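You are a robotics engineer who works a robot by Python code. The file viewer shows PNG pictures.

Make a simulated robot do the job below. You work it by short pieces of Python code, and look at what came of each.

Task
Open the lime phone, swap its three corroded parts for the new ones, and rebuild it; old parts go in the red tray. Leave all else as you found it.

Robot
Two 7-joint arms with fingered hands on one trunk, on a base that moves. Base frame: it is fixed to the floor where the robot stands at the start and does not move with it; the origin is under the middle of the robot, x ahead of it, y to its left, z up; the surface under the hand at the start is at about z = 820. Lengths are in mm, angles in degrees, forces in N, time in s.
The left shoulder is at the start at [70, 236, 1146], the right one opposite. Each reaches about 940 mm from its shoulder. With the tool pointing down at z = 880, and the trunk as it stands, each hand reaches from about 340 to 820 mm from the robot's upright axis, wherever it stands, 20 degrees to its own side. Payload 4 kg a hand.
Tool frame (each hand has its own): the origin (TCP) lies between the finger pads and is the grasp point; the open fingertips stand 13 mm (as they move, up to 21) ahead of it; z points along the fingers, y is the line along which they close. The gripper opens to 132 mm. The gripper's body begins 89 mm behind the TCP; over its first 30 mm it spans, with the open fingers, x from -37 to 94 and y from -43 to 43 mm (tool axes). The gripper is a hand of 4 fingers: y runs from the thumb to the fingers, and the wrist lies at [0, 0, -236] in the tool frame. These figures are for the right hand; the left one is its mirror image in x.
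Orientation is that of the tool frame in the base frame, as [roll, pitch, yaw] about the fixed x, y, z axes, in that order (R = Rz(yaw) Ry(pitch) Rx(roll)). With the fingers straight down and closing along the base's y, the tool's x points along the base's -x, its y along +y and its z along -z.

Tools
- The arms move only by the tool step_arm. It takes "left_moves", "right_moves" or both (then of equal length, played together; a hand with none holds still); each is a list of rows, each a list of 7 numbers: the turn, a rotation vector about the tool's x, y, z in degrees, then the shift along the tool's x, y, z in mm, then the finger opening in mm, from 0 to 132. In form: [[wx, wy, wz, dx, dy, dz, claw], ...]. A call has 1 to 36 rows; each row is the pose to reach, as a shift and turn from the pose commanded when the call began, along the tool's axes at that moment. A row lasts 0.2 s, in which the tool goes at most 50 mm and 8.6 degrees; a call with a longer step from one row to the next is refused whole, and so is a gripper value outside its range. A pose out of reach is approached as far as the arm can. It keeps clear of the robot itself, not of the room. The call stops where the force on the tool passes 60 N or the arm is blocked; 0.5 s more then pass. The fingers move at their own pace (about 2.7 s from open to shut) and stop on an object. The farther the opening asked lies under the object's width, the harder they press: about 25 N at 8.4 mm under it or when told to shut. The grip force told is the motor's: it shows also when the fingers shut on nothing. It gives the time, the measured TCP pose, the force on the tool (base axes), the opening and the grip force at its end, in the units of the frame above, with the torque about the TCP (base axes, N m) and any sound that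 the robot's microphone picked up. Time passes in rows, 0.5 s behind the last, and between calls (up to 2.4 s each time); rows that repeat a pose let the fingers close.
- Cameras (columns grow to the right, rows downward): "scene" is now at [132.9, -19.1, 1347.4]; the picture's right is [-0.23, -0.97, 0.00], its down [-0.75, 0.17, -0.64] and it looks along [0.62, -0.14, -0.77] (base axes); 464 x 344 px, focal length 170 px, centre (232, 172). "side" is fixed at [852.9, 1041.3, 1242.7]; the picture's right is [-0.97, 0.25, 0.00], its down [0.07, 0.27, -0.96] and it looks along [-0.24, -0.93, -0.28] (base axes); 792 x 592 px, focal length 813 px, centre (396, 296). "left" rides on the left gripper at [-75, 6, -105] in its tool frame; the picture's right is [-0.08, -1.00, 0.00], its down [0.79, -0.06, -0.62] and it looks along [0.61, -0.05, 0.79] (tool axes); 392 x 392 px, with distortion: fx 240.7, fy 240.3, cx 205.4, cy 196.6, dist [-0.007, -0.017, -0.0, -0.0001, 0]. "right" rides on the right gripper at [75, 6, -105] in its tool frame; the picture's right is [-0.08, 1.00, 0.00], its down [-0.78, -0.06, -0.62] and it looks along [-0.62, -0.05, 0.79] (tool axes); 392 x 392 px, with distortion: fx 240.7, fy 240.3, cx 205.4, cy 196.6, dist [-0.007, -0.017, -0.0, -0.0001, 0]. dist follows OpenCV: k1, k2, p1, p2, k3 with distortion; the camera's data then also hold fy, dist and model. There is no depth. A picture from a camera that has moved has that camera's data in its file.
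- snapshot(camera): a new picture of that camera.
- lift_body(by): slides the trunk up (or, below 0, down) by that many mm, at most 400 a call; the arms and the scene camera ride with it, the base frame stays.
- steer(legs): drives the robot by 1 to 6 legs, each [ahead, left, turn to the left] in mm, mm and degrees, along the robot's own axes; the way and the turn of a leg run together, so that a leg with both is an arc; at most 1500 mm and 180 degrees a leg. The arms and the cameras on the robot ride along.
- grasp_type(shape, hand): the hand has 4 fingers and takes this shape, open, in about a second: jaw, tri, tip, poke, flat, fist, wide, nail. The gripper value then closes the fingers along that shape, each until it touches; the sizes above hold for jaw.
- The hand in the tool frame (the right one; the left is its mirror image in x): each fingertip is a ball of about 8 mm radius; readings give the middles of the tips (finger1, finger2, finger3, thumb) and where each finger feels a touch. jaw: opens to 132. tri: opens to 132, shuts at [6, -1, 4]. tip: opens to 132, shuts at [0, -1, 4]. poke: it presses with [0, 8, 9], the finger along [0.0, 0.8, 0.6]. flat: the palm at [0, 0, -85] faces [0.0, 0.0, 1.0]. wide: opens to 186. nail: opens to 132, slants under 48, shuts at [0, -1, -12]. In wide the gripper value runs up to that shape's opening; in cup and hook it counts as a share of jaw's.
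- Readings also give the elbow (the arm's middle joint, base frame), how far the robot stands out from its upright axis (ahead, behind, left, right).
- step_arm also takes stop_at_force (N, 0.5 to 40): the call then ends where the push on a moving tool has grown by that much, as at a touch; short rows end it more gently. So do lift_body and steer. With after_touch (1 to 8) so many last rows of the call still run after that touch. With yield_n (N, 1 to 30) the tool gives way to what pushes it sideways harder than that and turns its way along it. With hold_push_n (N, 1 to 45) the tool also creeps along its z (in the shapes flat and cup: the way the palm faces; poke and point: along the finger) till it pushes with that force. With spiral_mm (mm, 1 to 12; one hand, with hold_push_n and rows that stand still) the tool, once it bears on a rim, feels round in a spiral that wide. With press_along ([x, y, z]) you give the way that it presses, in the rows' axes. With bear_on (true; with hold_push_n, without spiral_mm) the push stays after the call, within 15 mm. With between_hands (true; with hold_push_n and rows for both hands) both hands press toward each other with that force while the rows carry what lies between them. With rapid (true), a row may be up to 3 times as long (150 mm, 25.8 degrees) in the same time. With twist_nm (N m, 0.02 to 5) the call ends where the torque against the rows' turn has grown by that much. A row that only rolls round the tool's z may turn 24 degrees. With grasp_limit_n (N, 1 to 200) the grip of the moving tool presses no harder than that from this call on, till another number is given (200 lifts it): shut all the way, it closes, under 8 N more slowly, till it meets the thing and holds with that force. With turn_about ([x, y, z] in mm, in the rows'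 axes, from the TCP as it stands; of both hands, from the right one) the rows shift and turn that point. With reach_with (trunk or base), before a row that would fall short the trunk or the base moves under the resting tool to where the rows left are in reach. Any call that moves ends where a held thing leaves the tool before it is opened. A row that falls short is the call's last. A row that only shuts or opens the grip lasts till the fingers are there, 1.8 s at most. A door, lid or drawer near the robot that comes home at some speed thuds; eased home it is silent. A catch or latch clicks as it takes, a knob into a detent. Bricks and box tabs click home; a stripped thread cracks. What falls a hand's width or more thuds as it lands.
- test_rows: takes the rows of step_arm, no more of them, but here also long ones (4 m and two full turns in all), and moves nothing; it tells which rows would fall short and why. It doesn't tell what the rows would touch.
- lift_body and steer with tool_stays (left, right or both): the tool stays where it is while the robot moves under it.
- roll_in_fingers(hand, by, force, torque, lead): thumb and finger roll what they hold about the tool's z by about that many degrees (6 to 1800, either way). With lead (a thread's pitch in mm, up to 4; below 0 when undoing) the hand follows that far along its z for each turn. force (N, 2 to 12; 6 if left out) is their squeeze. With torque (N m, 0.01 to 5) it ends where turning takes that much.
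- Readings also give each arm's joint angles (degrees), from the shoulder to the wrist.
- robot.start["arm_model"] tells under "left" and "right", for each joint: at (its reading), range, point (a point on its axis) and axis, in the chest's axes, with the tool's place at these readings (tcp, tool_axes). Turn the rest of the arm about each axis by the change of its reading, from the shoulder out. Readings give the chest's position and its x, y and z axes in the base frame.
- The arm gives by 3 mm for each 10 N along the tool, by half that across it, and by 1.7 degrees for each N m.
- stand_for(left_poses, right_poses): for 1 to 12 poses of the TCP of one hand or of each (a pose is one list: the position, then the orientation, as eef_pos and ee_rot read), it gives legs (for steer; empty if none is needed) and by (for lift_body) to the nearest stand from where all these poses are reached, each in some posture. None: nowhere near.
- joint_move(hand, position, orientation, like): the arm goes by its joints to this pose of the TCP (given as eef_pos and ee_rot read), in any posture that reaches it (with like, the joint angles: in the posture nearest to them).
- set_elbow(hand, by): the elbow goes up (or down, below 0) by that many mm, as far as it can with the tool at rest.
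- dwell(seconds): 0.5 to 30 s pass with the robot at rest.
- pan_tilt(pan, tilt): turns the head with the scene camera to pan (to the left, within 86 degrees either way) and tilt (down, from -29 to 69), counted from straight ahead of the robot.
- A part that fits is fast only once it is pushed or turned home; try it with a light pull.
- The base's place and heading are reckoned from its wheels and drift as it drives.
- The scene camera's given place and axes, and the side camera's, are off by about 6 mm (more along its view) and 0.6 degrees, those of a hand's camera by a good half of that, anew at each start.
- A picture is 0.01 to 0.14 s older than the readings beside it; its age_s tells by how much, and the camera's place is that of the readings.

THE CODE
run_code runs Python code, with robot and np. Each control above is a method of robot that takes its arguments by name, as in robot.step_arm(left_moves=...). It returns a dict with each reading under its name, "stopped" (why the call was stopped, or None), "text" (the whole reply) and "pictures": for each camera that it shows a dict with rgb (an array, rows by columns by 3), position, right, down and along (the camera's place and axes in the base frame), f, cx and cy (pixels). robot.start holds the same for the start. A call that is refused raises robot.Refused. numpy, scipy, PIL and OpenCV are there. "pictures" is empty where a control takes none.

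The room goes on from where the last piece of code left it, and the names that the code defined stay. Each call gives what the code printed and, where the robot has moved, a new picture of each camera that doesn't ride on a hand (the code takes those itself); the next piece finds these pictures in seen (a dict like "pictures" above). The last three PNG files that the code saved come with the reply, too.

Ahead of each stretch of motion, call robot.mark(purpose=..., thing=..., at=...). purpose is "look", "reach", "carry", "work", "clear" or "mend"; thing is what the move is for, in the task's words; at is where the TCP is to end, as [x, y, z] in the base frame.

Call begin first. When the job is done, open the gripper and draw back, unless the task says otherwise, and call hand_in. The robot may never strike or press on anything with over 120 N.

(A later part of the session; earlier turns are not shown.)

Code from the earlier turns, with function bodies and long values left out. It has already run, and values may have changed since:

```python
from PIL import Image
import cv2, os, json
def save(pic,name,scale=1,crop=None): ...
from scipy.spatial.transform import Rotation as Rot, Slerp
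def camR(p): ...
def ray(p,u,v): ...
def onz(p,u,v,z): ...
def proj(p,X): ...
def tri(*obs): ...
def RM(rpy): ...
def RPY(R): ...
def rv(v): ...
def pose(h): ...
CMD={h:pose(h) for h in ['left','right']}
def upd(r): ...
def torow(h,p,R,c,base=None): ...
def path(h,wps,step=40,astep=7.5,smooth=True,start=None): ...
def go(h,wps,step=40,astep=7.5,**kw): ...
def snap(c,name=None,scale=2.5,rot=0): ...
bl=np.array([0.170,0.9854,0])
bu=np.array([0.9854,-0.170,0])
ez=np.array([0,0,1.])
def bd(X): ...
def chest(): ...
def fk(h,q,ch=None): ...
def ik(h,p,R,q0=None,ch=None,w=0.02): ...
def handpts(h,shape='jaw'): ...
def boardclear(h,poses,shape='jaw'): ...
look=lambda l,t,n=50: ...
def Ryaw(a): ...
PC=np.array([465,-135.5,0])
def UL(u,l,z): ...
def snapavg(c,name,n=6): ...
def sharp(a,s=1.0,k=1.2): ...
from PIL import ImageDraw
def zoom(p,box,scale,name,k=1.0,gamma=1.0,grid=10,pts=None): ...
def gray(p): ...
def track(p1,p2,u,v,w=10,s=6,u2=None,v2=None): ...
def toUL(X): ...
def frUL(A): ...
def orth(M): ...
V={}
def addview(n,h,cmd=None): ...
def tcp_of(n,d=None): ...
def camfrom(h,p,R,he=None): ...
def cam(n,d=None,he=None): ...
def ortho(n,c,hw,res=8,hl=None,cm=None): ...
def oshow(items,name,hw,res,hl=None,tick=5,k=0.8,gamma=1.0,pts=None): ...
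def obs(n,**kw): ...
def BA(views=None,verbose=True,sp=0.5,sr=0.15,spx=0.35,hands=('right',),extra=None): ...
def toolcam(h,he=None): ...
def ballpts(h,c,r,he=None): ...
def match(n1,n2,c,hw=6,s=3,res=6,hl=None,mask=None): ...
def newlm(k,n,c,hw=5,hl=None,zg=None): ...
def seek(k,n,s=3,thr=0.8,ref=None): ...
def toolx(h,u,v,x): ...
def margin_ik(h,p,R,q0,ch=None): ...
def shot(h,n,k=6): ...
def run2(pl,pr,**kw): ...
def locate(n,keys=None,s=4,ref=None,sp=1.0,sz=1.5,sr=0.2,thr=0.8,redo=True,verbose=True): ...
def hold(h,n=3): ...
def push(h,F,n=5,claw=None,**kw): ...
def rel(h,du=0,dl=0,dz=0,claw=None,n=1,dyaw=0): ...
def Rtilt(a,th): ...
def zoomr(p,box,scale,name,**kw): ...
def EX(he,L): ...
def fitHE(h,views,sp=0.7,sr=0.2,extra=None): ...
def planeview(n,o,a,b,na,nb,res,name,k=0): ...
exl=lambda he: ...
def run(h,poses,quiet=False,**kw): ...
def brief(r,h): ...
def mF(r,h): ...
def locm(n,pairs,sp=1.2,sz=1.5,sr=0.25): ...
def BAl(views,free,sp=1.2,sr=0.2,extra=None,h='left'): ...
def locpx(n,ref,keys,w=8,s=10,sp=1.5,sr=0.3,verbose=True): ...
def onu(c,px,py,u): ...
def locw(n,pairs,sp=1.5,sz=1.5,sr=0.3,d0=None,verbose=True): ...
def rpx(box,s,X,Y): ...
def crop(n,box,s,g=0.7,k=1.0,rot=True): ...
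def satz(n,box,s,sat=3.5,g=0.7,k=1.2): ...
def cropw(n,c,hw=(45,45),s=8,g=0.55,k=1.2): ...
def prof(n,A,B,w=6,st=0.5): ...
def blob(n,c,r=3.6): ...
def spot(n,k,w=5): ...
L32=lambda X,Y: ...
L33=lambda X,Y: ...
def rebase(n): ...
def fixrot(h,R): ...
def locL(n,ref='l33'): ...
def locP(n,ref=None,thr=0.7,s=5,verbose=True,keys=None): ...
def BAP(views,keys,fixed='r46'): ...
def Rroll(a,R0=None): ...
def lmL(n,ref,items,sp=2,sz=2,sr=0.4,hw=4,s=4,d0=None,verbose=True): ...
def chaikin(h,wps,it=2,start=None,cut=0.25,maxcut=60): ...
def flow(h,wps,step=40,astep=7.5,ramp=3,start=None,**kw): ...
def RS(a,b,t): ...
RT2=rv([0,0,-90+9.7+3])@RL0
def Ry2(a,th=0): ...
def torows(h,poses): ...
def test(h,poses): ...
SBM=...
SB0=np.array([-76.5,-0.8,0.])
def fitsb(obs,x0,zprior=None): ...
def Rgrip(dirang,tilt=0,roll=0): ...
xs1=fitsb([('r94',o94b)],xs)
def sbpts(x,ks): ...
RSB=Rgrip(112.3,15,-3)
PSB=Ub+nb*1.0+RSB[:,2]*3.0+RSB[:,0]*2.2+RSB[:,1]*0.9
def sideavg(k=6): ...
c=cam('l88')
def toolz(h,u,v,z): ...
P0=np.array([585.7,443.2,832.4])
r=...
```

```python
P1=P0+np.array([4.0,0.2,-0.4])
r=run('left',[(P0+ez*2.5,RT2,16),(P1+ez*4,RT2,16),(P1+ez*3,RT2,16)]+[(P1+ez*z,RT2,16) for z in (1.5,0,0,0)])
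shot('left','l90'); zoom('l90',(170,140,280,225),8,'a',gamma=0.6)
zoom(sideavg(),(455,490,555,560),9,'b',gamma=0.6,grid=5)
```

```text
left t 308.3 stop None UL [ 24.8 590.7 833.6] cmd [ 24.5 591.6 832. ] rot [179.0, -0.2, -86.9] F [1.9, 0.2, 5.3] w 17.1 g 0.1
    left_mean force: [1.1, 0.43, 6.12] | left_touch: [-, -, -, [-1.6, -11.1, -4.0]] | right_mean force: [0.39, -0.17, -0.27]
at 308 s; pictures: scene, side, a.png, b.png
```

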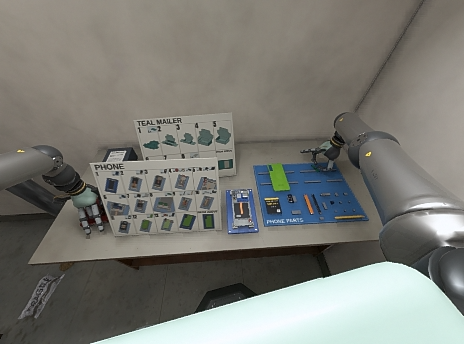

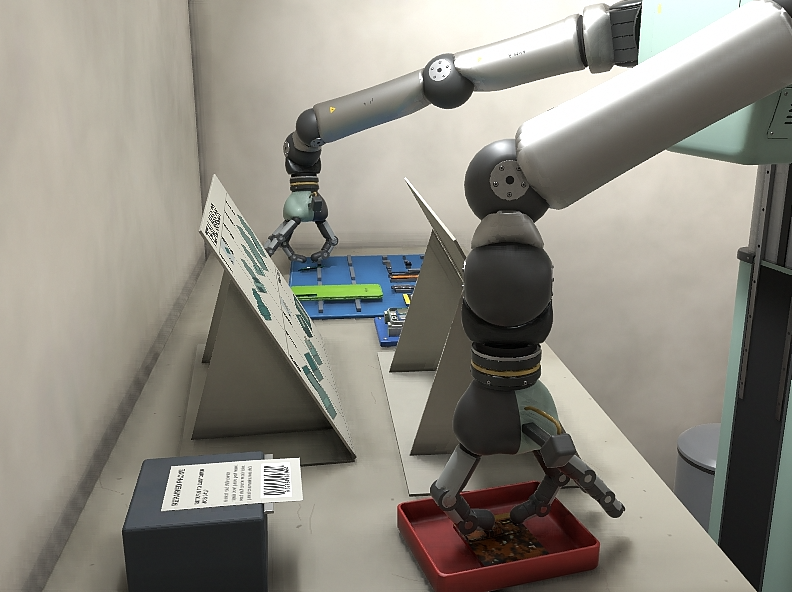

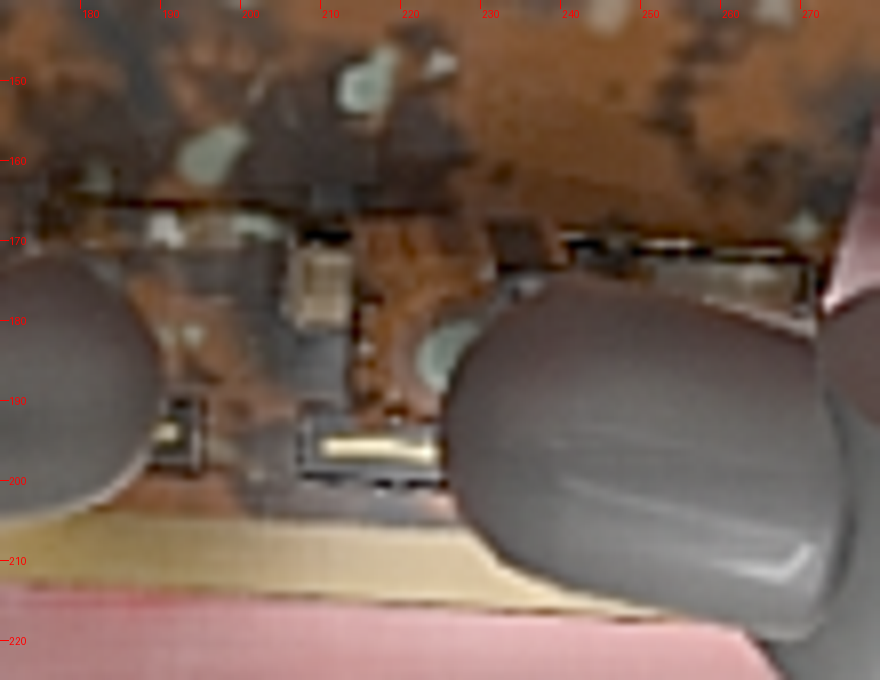

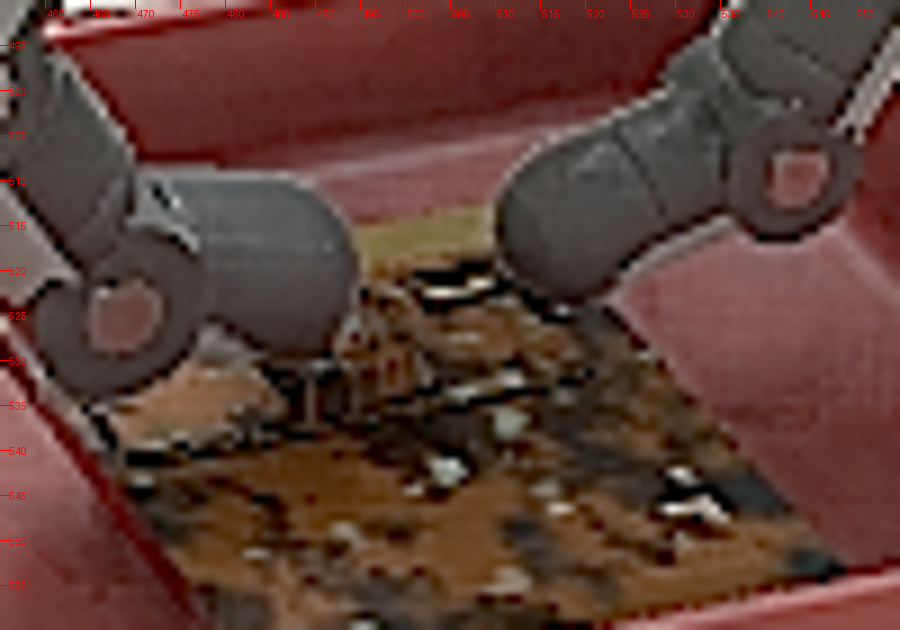

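```python
r=run('left',[(P1+ez*z,RT2,16) for z in (2,5,9,12)])
shot('left','l91'); zoom('l91',(170,130,280,215),8,'a',gamma=0.6)
zoom(sideavg(),(455,480,555,560),9,'b',gamma=0.6,grid=5)
```

```text
left t 309.6 stop None UL [ 22.7 590.5 842.7] cmd [ 24.5 591.6 844. ] rot [178.6, -0.2, -86.9] F [0.3, -0.4, -0.3] w 15.9 g 0.0
    left_touch: [-, -, -, [-0.2, -16.4, -1.6]]
at 310 s; pictures: scene, side, a.png, b.png
```

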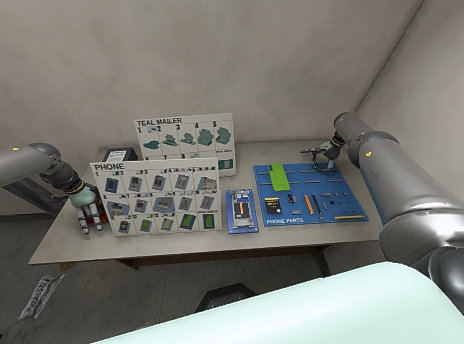

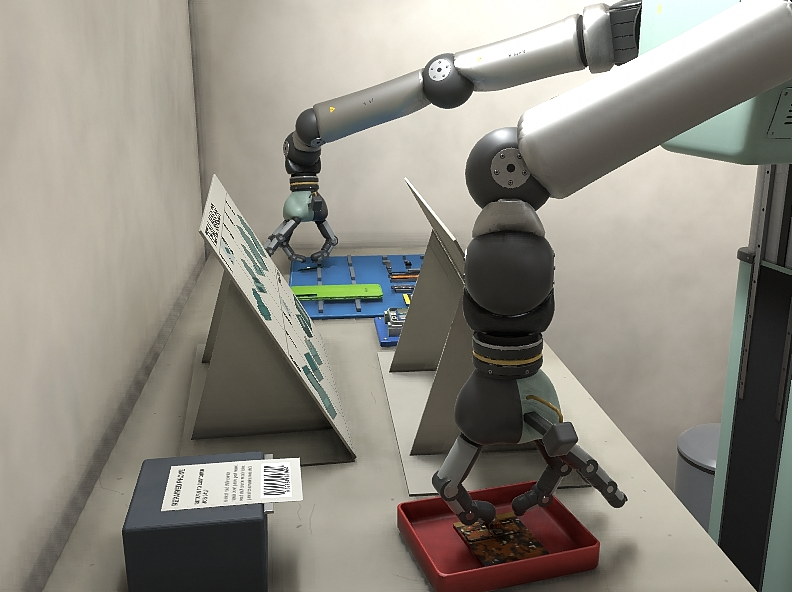

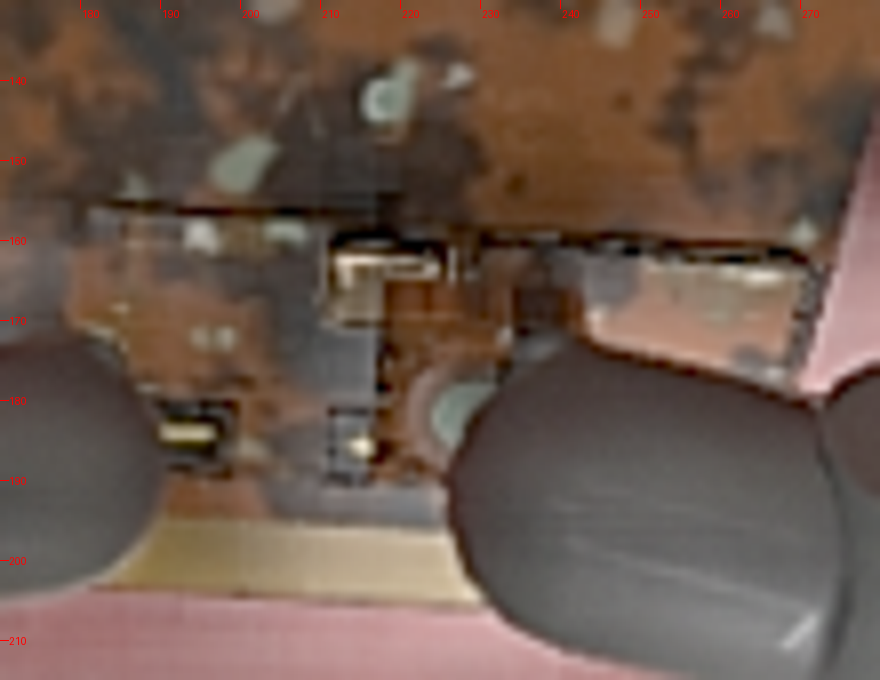

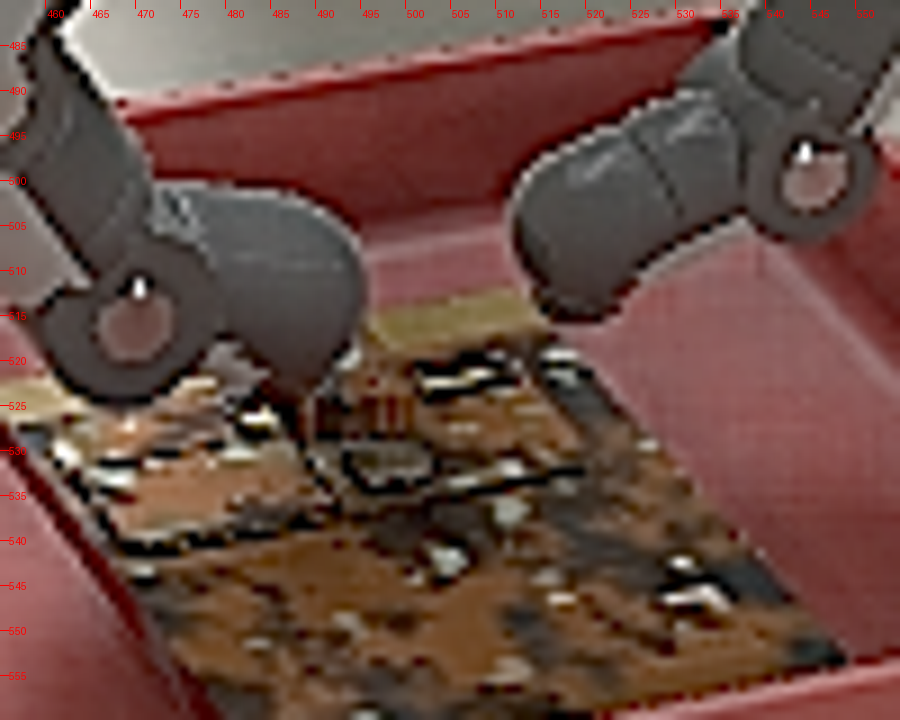

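```python
def baseview(n,xc,yc,z,hx,hy,res):
    xs_=xc+np.arange(-hx*res,hx*res+1)/res; ys_=yc+np.arange(hy*res,-hy*res-1,-1)/res
    Xg,Yg=np.meshgrid(xs_,ys_); G=np.stack([Xg,Yg,np.full_like(Xg,z)],-1)
    c=cam(n) if isinstance(n,str) else n; img=V[n]['rgb'] if isinstance(n,str) else n['rgb']
    q=proj(c,G.reshape(-1,3)).reshape(*Xg.shape,2).astype(np.float32)-0.5
    a=cv2.remap(np.asarray(img,np.float32),q[...,0],q[...,1],cv2.INTER_CUBIC,borderValue=(0,0,0))
    im=Image.fromarray((255*(np.clip(a,0,255)/255)**0.7).astype(np.uint8)); d=ImageDraw.Draw(im)
    for x in range(int(np.ceil((xc-hx)/5)*5),int(xc+hx),5): X=(x-xc+hx)*res; d.line([(X,0),(X,8)],fill='yellow'); d.text((X+2,8),str(x),fill='yellow')
    for y in range(int(np.ceil((yc-hy)/10)*10),int(yc+hy),10): Y=(yc+hy-y)*res; d.line([(0,Y),(8,Y)],fill='yellow'); d.text((9,Y-5),str(y),fill='yellow')
    return np.asarray(im)
Image.fromarray(np.concatenate([baseview(n,665,460,846.5,17,55,8) for n in ['l66','l88','l86','l91']],1)).save('a.png')
Image.fromarray(np.concatenate([baseview(n,540,460,846.5,22,55,7) for n in ['l66','l88','l86','l91']],1)).save('b.png')
for n in ['l66','l88','l86','l91']: print(n,cam(n)['position'])
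```

```text
l66 [585.14 545.62 975.18]
l88 [ 549.61  552.54 1068.18]
l86 [582.14 539.62 948.18]
l91 [582.84 513.02 947.18]
at 310 s; pictures: a.png, b.png
```

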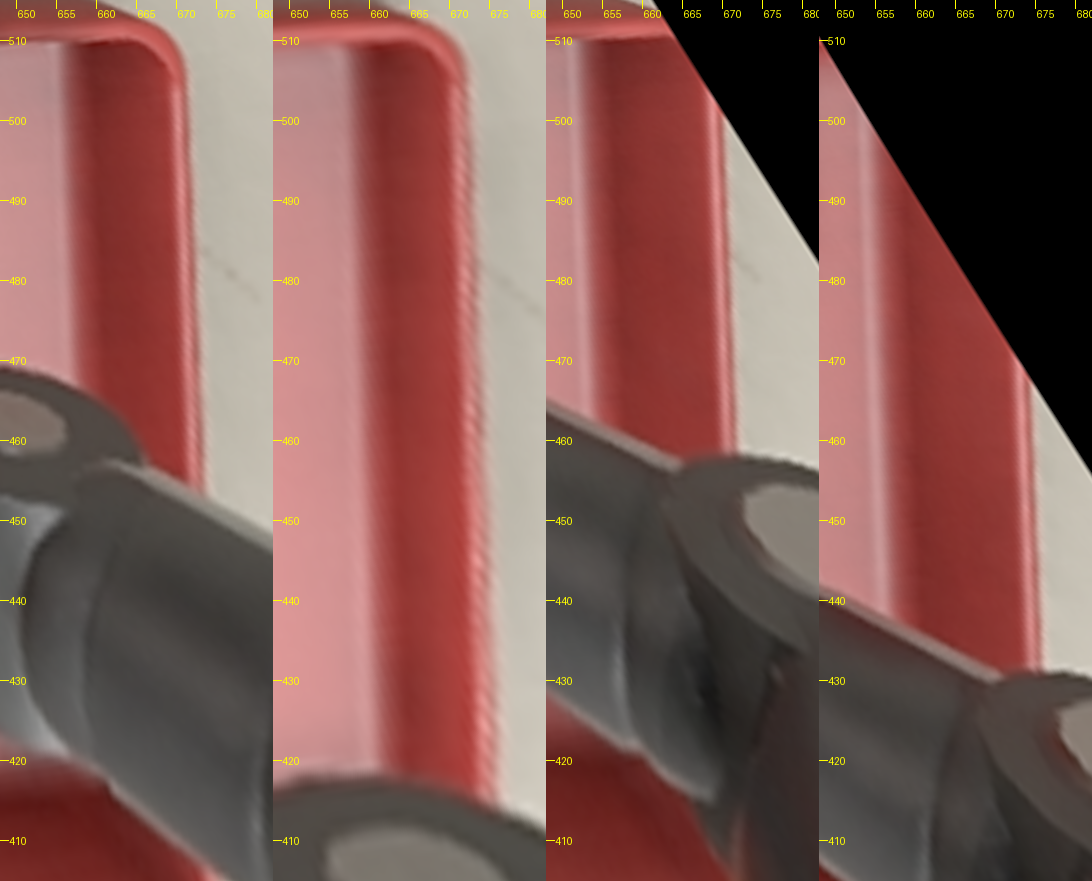

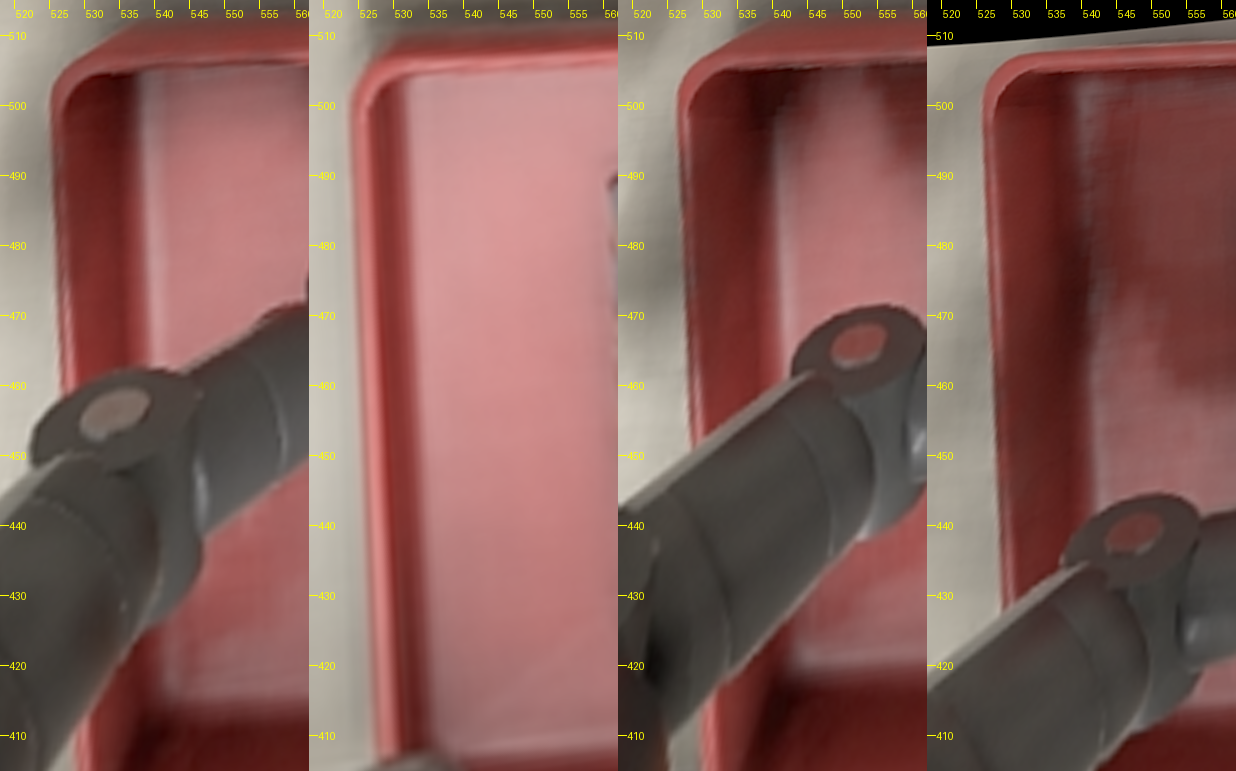

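```python
RW=rv(10*RT2[:,0])@RT2; print(RW[:,1]@ez)
if RW[:,1]@ez>0: RW=rv(-10*RT2[:,0])@RT2
q=np.array([671.3,452,844.6])            # nail's underside at the camera's outer edge
PW=q-RW@np.array([0,-15.5,-3.6]); PW[0]+=(q[0]-(PW+RW@np.array([0,-15.5,1.3]))[0])
print(PW,[ (PW+RW@np.array(t)).round(1) for t in ([23,101,-11],[-23,101,-11],[0,-15.5,1.3],[0,-2.5,1.3],[0,38,-7.3])])
wp=flow('left',[(CMD['left'][0]+ez*22,RT2,14),(PW+np.array([-8,0,24]),RW,10),(PW+np.array([0,0,8]),RW,10)],step=14,astep=3,ramp=1)+[(PW+ez*z,RW,10) for z in (5,3,1.5,0,0,0)]
print(test('left',wp))
robot.mark(purpose='mend',thing='old camera',at=PW.tolist())
r=run('left',wp,grasp_limit_n=20)
print(r['left_fingertips'])
shot('left','l92'); zoom('l92',(150,120,300,225),6,'a',gamma=0.6)
zoom(sideavg(),(385,470,565,585),6,'b',gamma=0.6,grid=10)
```

```text
-0.14780580911852517
[655.8  451.13 838.75] [array([555.7, 422.5, 834.9]), array([553.2, 468.4, 834.5]), array([671.3, 452. , 839.8]), array([658.5, 451.3, 837.8]), array([617.2, 449. , 840.4])]
every row is in reach
left fingertips at the last pose, as now bent (base frame): [[550.0, 469.0, 834.0], [636.0, 451.0, 846.0], [553.0, 423.0, 835.0], [670.0, 453.0, 851.0]]
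left t 312.5 stop None UL [ 86.6 609.8 837.4] cmd [ 88.3 610.5 838.7] rot [-171.6, -0.4, -86.7] F [0.5, 0.6, 0.1] w 9.8 g 0.1
    left_mean force: [-0.21, 0.02, 0.44] | left_touch: [-, -, -, [-0.1, -11.9, -4.3]] | right_mean force: [0.1, -0.25, -0.36]
[[-23.3, 103.1, -11.9], [0.9, 12.9, -11.6], [23.4, 102.3, -12.7], [0.7, -15.1, -12.6]]
at 313 s; pictures: scene, side, a.png, b.png
```

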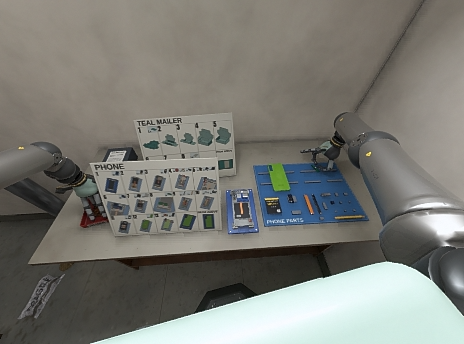

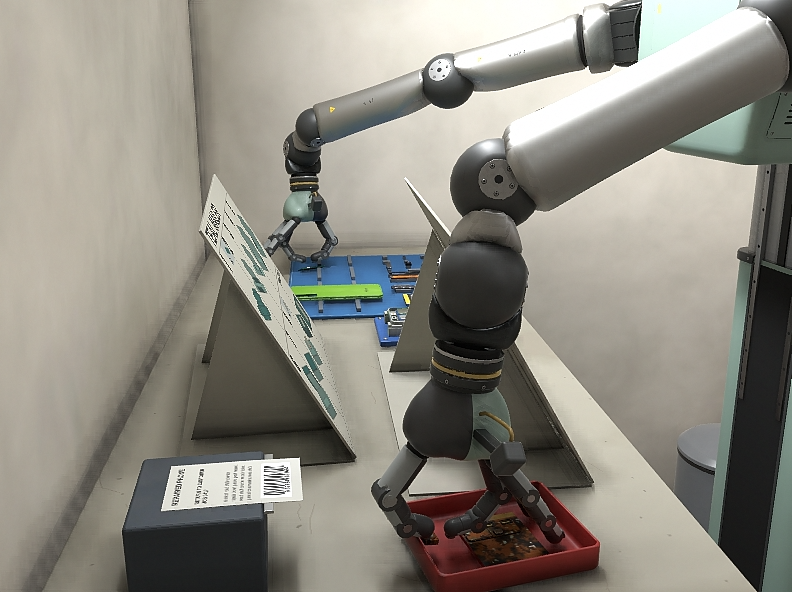

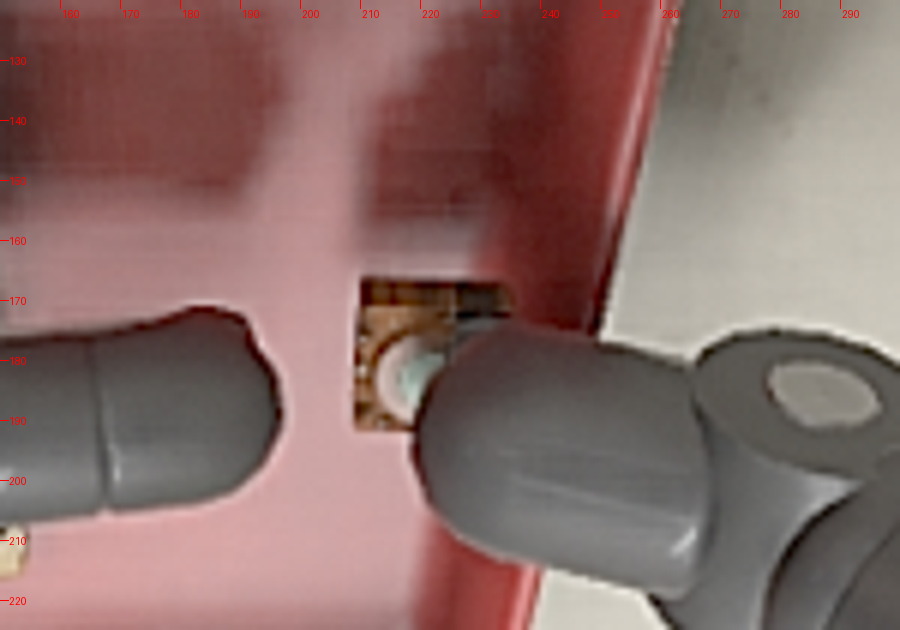

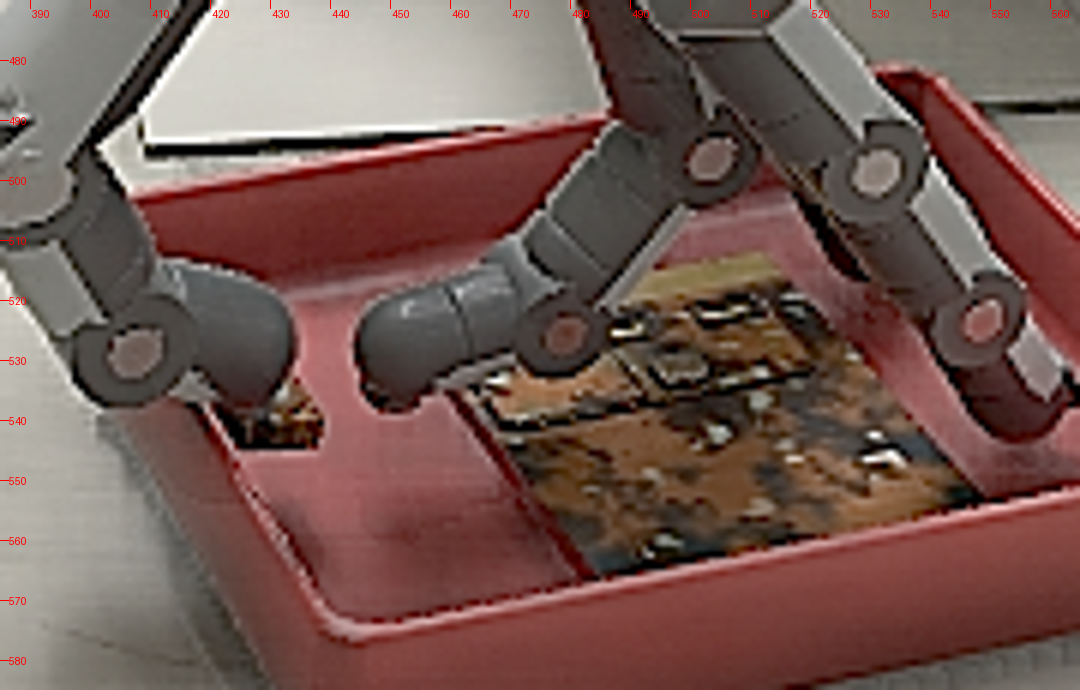

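```python
RW2=rv(2.2*RW[:,0])@RW
if RW2[:,1]@ez>RW[:,1]@ez: RW2=rv(-2.2*RW[:,0])@RW
t=np.array([0,-15.5,-3.6]); PW2=PW+RW@t-RW2@t+np.array([3.0,0.15,0.6])
r=run('left',[(PW+np.array([2,0.1,0.5]),RW,10),((PW+PW2)/2+np.array([1.4,0,0]),RS(RW,RW2,0.5),10)]+[(PW2,RW2,10)]*3)
print(r['left_fingertips'])
shot('left','l93')
if mF(r,'left')[2]>2.5:
    r=run('left',[(PW2,RW2,c) for c in (14,18,22,26,30,33,33)])
    print(r['left_fingertips'])
shot('left','l94')
Image.fromarray(np.concatenate([crop('l93',(170,130,290,215),7,g=0.6,rot=False),crop('l94',(170,130,290,215),7,g=0.6,rot=False)],0)).save('a.png')
zoom(sideavg(),(385,470,565,585),6,'b',gamma=0.6,grid=10)
```

```text
left t 313.6 stop None UL [ 88.9 610.  837.9] cmd [ 91.5 611.2 838.8] rot [-169.2, -0.2, -86.9] F [0.2, 1.0, 1.5] w 9.8 g 0.0
    left_mean force: [-0.13, 0.26, 1.22] | left_touch: [-, -, -, [-3.6, -15.2, -4.0]] | right_mean force: [-0.04, 0.13, 0.04]
[[-23.3, 103.1, -11.9], [0.9, 12.9, -11.6], [23.4, 102.3, -12.7], [0.2, -14.1, -13.8]]
at 314 s; pictures: scene, side, a.png, b.png
```

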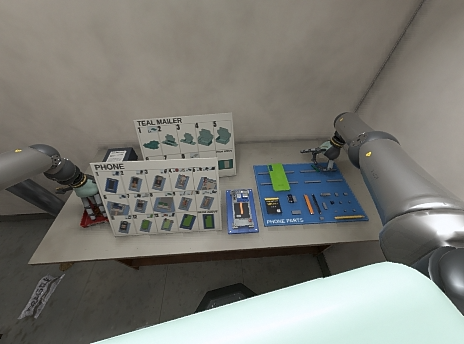

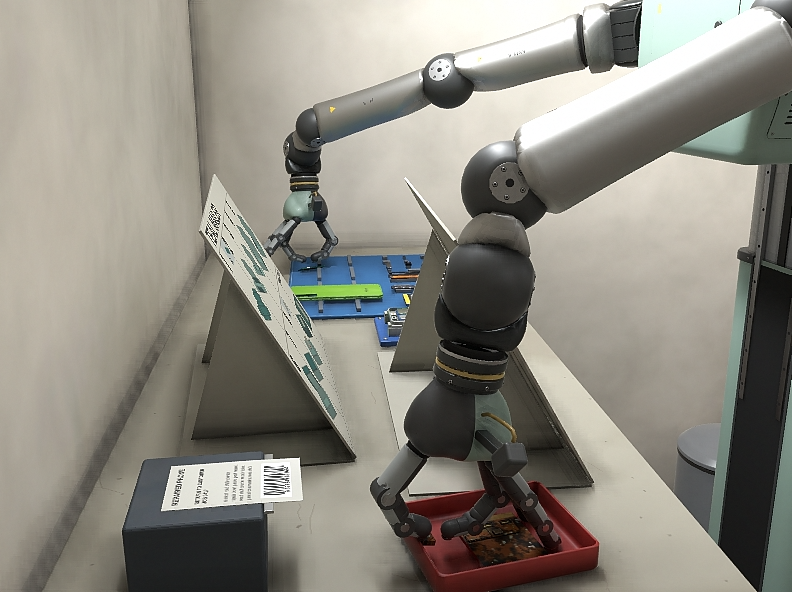

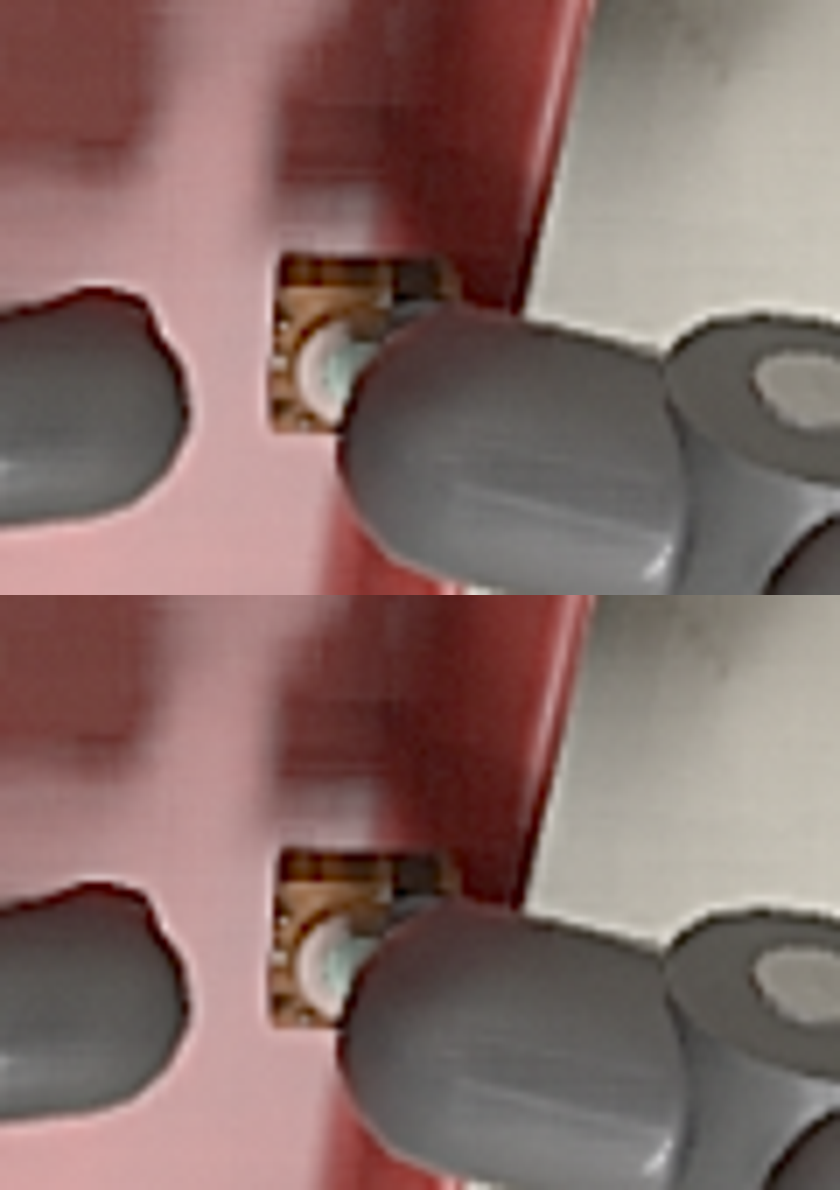

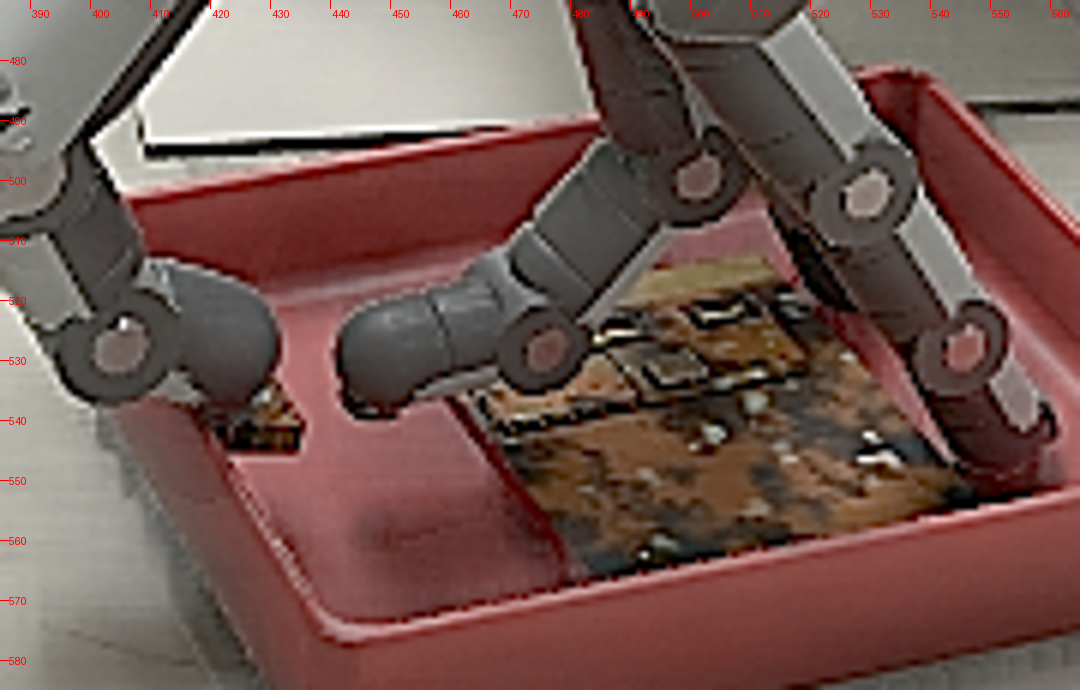

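```python
RW3=RW2@RW.T@RW2; RW3=RS(RW2,RW3,0.7)
PW3=PW2+RW2@t-RW3@t+np.array([0.0,0,0.2])
r=run('left',[(PW3,RW3,10)]*3); print(r['left_fingertips'],r['left_moment'])
if mF(r,'left')[2]<12:
    r=run('left',[(PW3,RW3,c) for c in (14,18,22,26,30,33,33)])
    print(r['left_fingertips'],r['left_moment'])
shot('left','l95')
Image.fromarray(crop('l95',(150,110,310,225),6,g=0.6,rot=False)).save('a.png')
zoom(sideavg(),(375,470,565,590),6,'b',gamma=0.6,grid=10)
```

```text
left t 314.4 stop None UL [ 89.7 612.  838.4] cmd [ 91.6 611.2 838.6] rot [-168.3, 0.0, -86.9] F [0.4, -0.5, 3.0] w 9.7 g 0.1
    left_mean force: [0.55, 0.3, 3.1] | left_touch: [[-22.6, 105.2, -5.5], -, [23.1, 103.2, -6.2], [-0.3, -13.9, -2.9]] | right_mean force: [0.2, 0.12, -0.19]
[[-22.3, 103.0, -13.2], [0.9, 12.9, -11.6], [22.5, 102.7, -12.8], [-0.4, -15.0, -11.5]] [0.02, 0.27, 0.0]
left t 317.2 stop None UL [ 89.6 612.  838.6] cmd [ 91.6 611.2 838.6] rot [-168.3, 0.0, -86.9] F [0.6, 0.1, 3.6] w 31.6 g 0.2
    left_mean force: [-0.17, -0.05, 2.9] | left_touch: [[-23.1, 104.1, -6.0], -, [22.9, 103.7, -6.8], -] | right_mean force: [-0.16, 0.1, 0.06]
[[-23.1, 103.0, -12.2], [0.1, 23.9, -11.8], [22.6, 102.7, -13.0], [0.7, -25.9, -14.0]] [-0.04, 0.27, -0.02]
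at 317 s; pictures: scene, side, a.png, b.png
```

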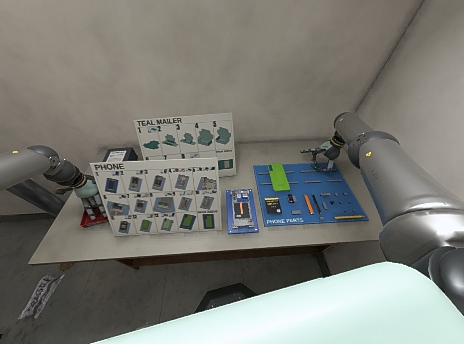

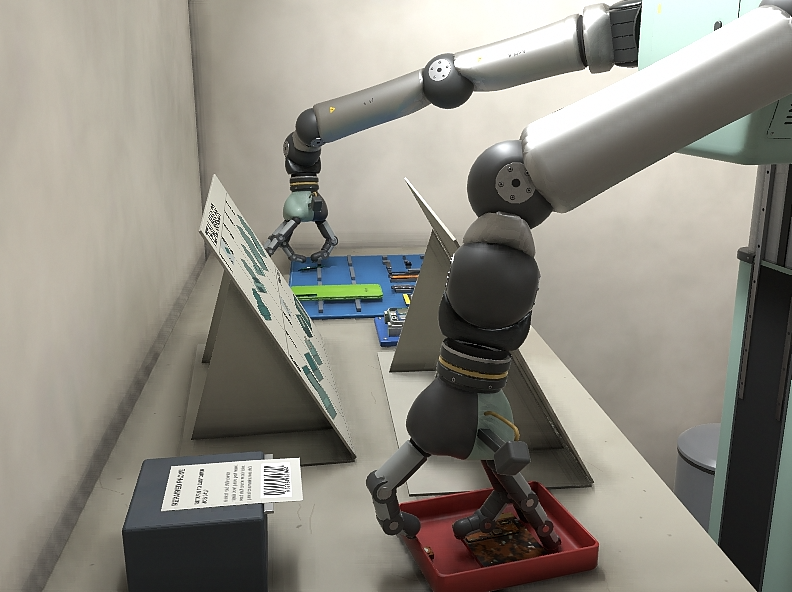

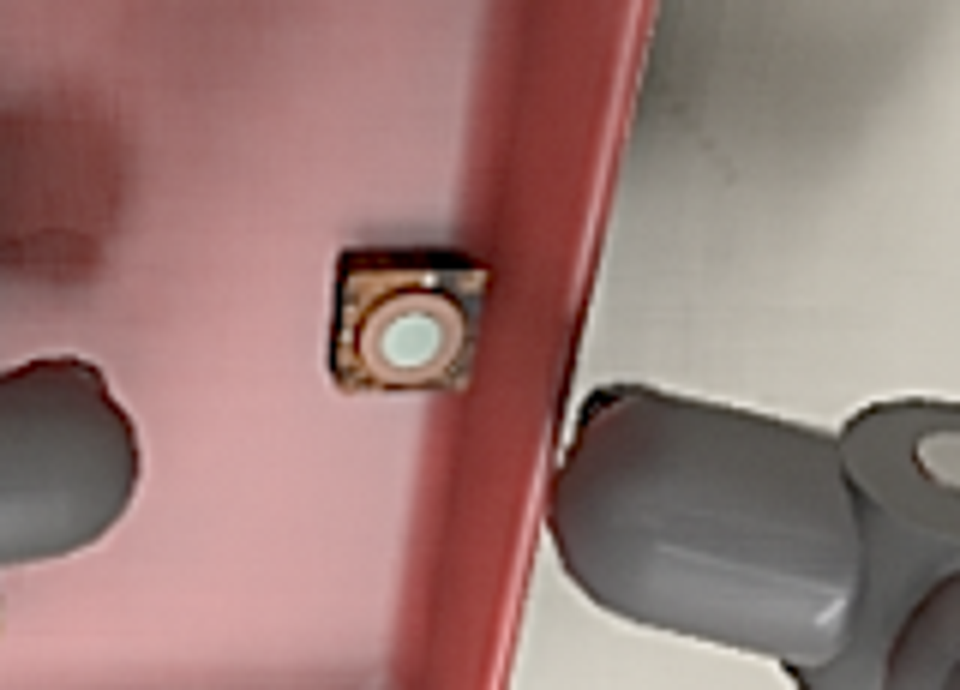

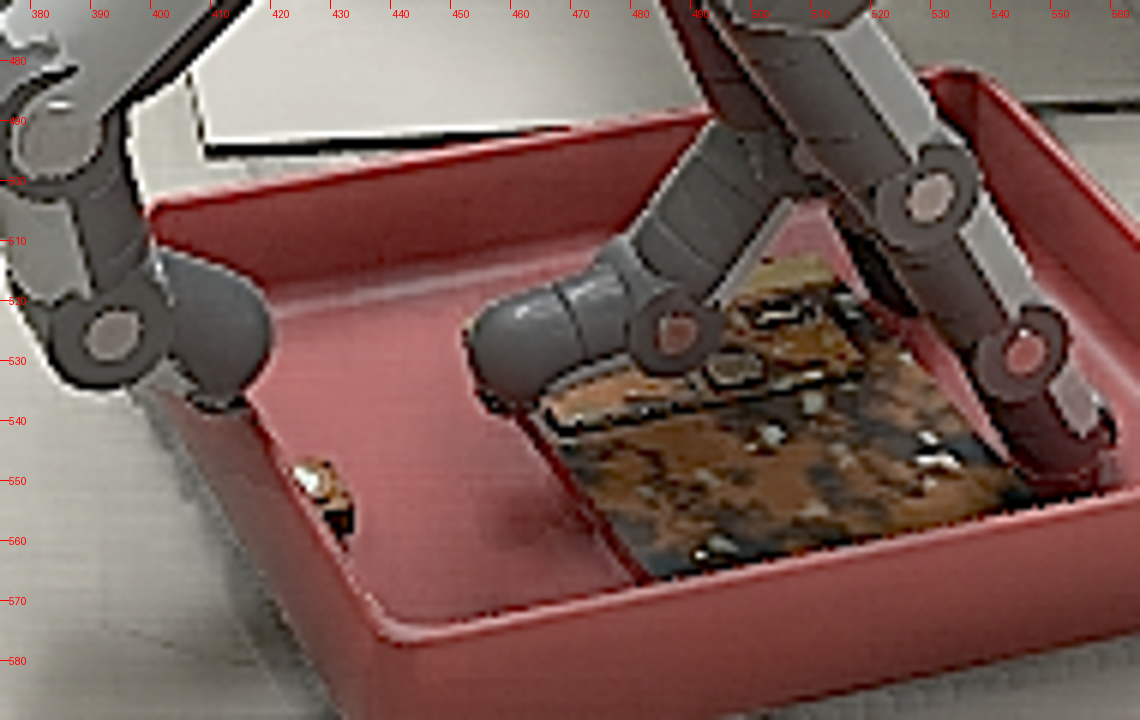

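```python
import inspect
from PIL import Image
s=robot.snapshot(camera='scene'); print(s.keys())
im=s['pictures']['scene']['rgb']
Image.fromarray(im).resize((464*2,344*2),Image.LANCZOS).save('a.png')
s=robot.snapshot(camera='side'); Image.fromarray(s['pictures']['side']['rgb']).save('b.png')
print(PC,bu,bl)
print(robot.start['arm_model']['right'])
```

```text
dict_keys(['stopped', 'text', 'taken', 'pictures'])
[ 465.  -135.5    0. ] [ 0.99 -0.17  0.  ] [0.17 0.99 0.  ]
{'at': [-24.69, 136.46, 26.11, 116.61, -62.68, 32.86, 55.74], 'range': [[-66.0, 170.0], [-23.0, 147.0], [-147.0, 147.0], [2.0, 144.0], [-84.0, 84.0], [-115.0, 115.0], [-172.0, 172.0]], 'point': [[66.3, -161.5, 0.6], [66.3, -234.7, 0.7], [97.6, -306.5, 69.4], [200.3, -463.8, 226.9], [420.4, -312.4, 137.0], [456.0, -336.4, 71.3], [456.3, -336.5, 16.3]], 'axis': [[0.0, -1.0, 0.0007], [-0.9099, 0.0003, 0.4147], [0.3007, -0.6884, 0.6601], [-0.1439, 0.6515, 0.7449], [0.6911, -0.4726, 0.5468], [0.5632, 0.8263, 0.0023], [0.0054, -0.0009, -1.0]], 'slides': [False, False, False, False, False, False, False], 'tcp': [457.3, -336.7, -165.1], 'tool_axes': [[-1.0, 0.0004, -0.0054], [0.0004, 1.0, -0.0009], [0.0054, -0.0009, -1.0]]}
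at 317 s; pictures: a.png, b.png
```

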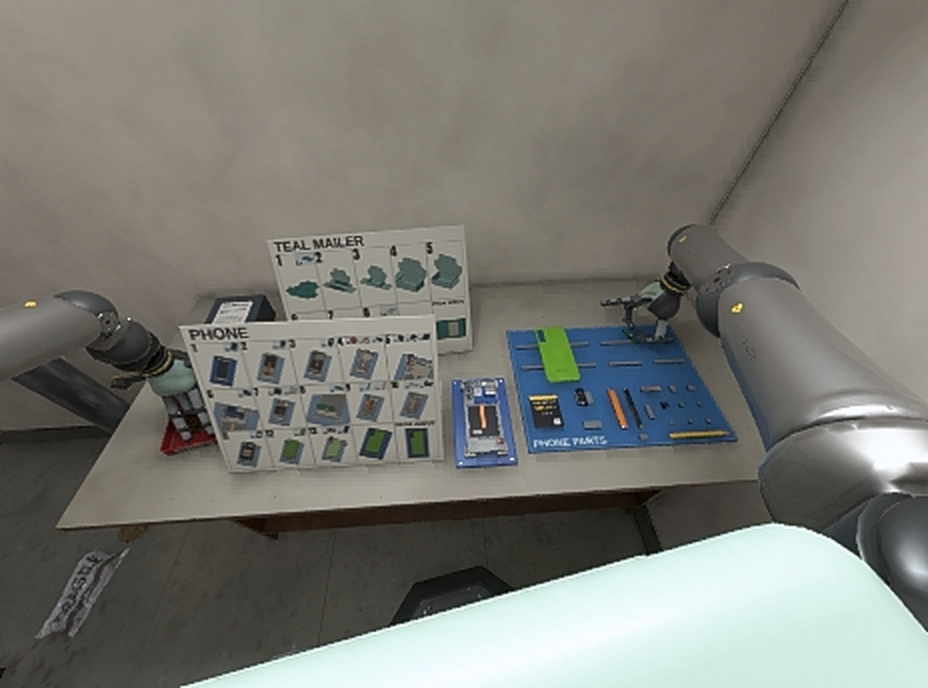

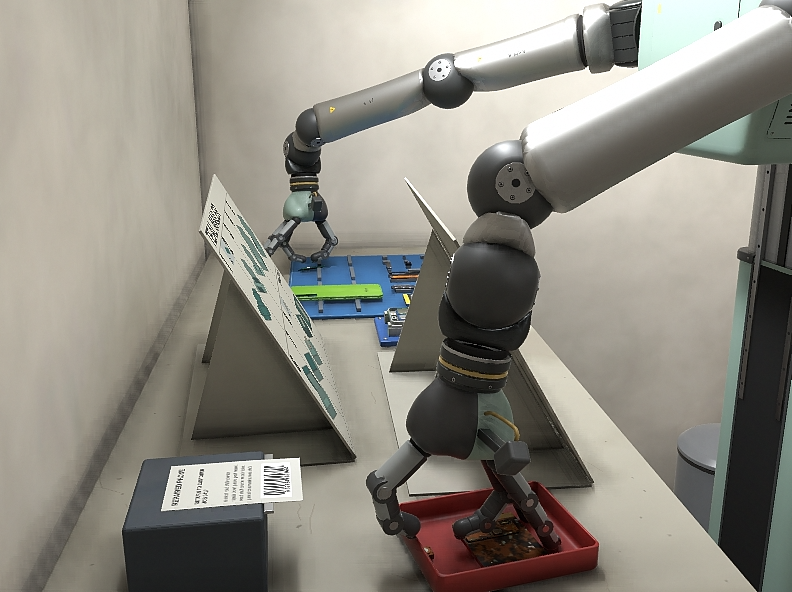

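```python
CMD['right']=pose('right'); 
print(toUL(CMD['right'][0]), toUL(PSB))
print(test('right',[(PSB,RSB,8)]))
shot('right','r96')
zoom('r96',(100,100,330,330),4,'a')
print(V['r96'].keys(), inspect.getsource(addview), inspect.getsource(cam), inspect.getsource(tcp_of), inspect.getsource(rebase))
print(SBM,SB0,xs1)
```

```text
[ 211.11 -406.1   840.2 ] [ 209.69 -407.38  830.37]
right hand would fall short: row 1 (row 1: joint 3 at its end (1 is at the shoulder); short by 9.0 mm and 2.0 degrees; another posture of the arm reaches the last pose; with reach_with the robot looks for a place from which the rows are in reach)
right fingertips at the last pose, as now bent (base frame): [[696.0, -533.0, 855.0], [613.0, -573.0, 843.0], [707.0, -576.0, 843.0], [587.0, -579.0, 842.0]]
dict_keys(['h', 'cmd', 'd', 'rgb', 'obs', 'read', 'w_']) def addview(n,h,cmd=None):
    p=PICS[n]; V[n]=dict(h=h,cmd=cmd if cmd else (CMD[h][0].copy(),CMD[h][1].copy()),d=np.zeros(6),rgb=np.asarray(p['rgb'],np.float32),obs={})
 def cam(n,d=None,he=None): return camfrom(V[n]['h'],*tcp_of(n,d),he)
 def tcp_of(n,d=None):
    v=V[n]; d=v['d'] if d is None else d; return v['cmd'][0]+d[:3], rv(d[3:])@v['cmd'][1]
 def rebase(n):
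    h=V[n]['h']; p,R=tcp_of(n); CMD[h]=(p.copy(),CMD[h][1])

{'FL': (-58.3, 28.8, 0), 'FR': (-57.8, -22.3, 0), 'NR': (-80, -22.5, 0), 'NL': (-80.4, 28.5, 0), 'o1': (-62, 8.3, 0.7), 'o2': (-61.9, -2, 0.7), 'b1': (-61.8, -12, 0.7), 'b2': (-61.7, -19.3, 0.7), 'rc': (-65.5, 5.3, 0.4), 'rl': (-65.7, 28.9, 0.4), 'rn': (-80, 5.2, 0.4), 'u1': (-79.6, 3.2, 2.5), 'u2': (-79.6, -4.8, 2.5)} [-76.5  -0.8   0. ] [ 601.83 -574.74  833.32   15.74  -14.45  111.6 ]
at 317 s; pictures: scene, side, a.png
```

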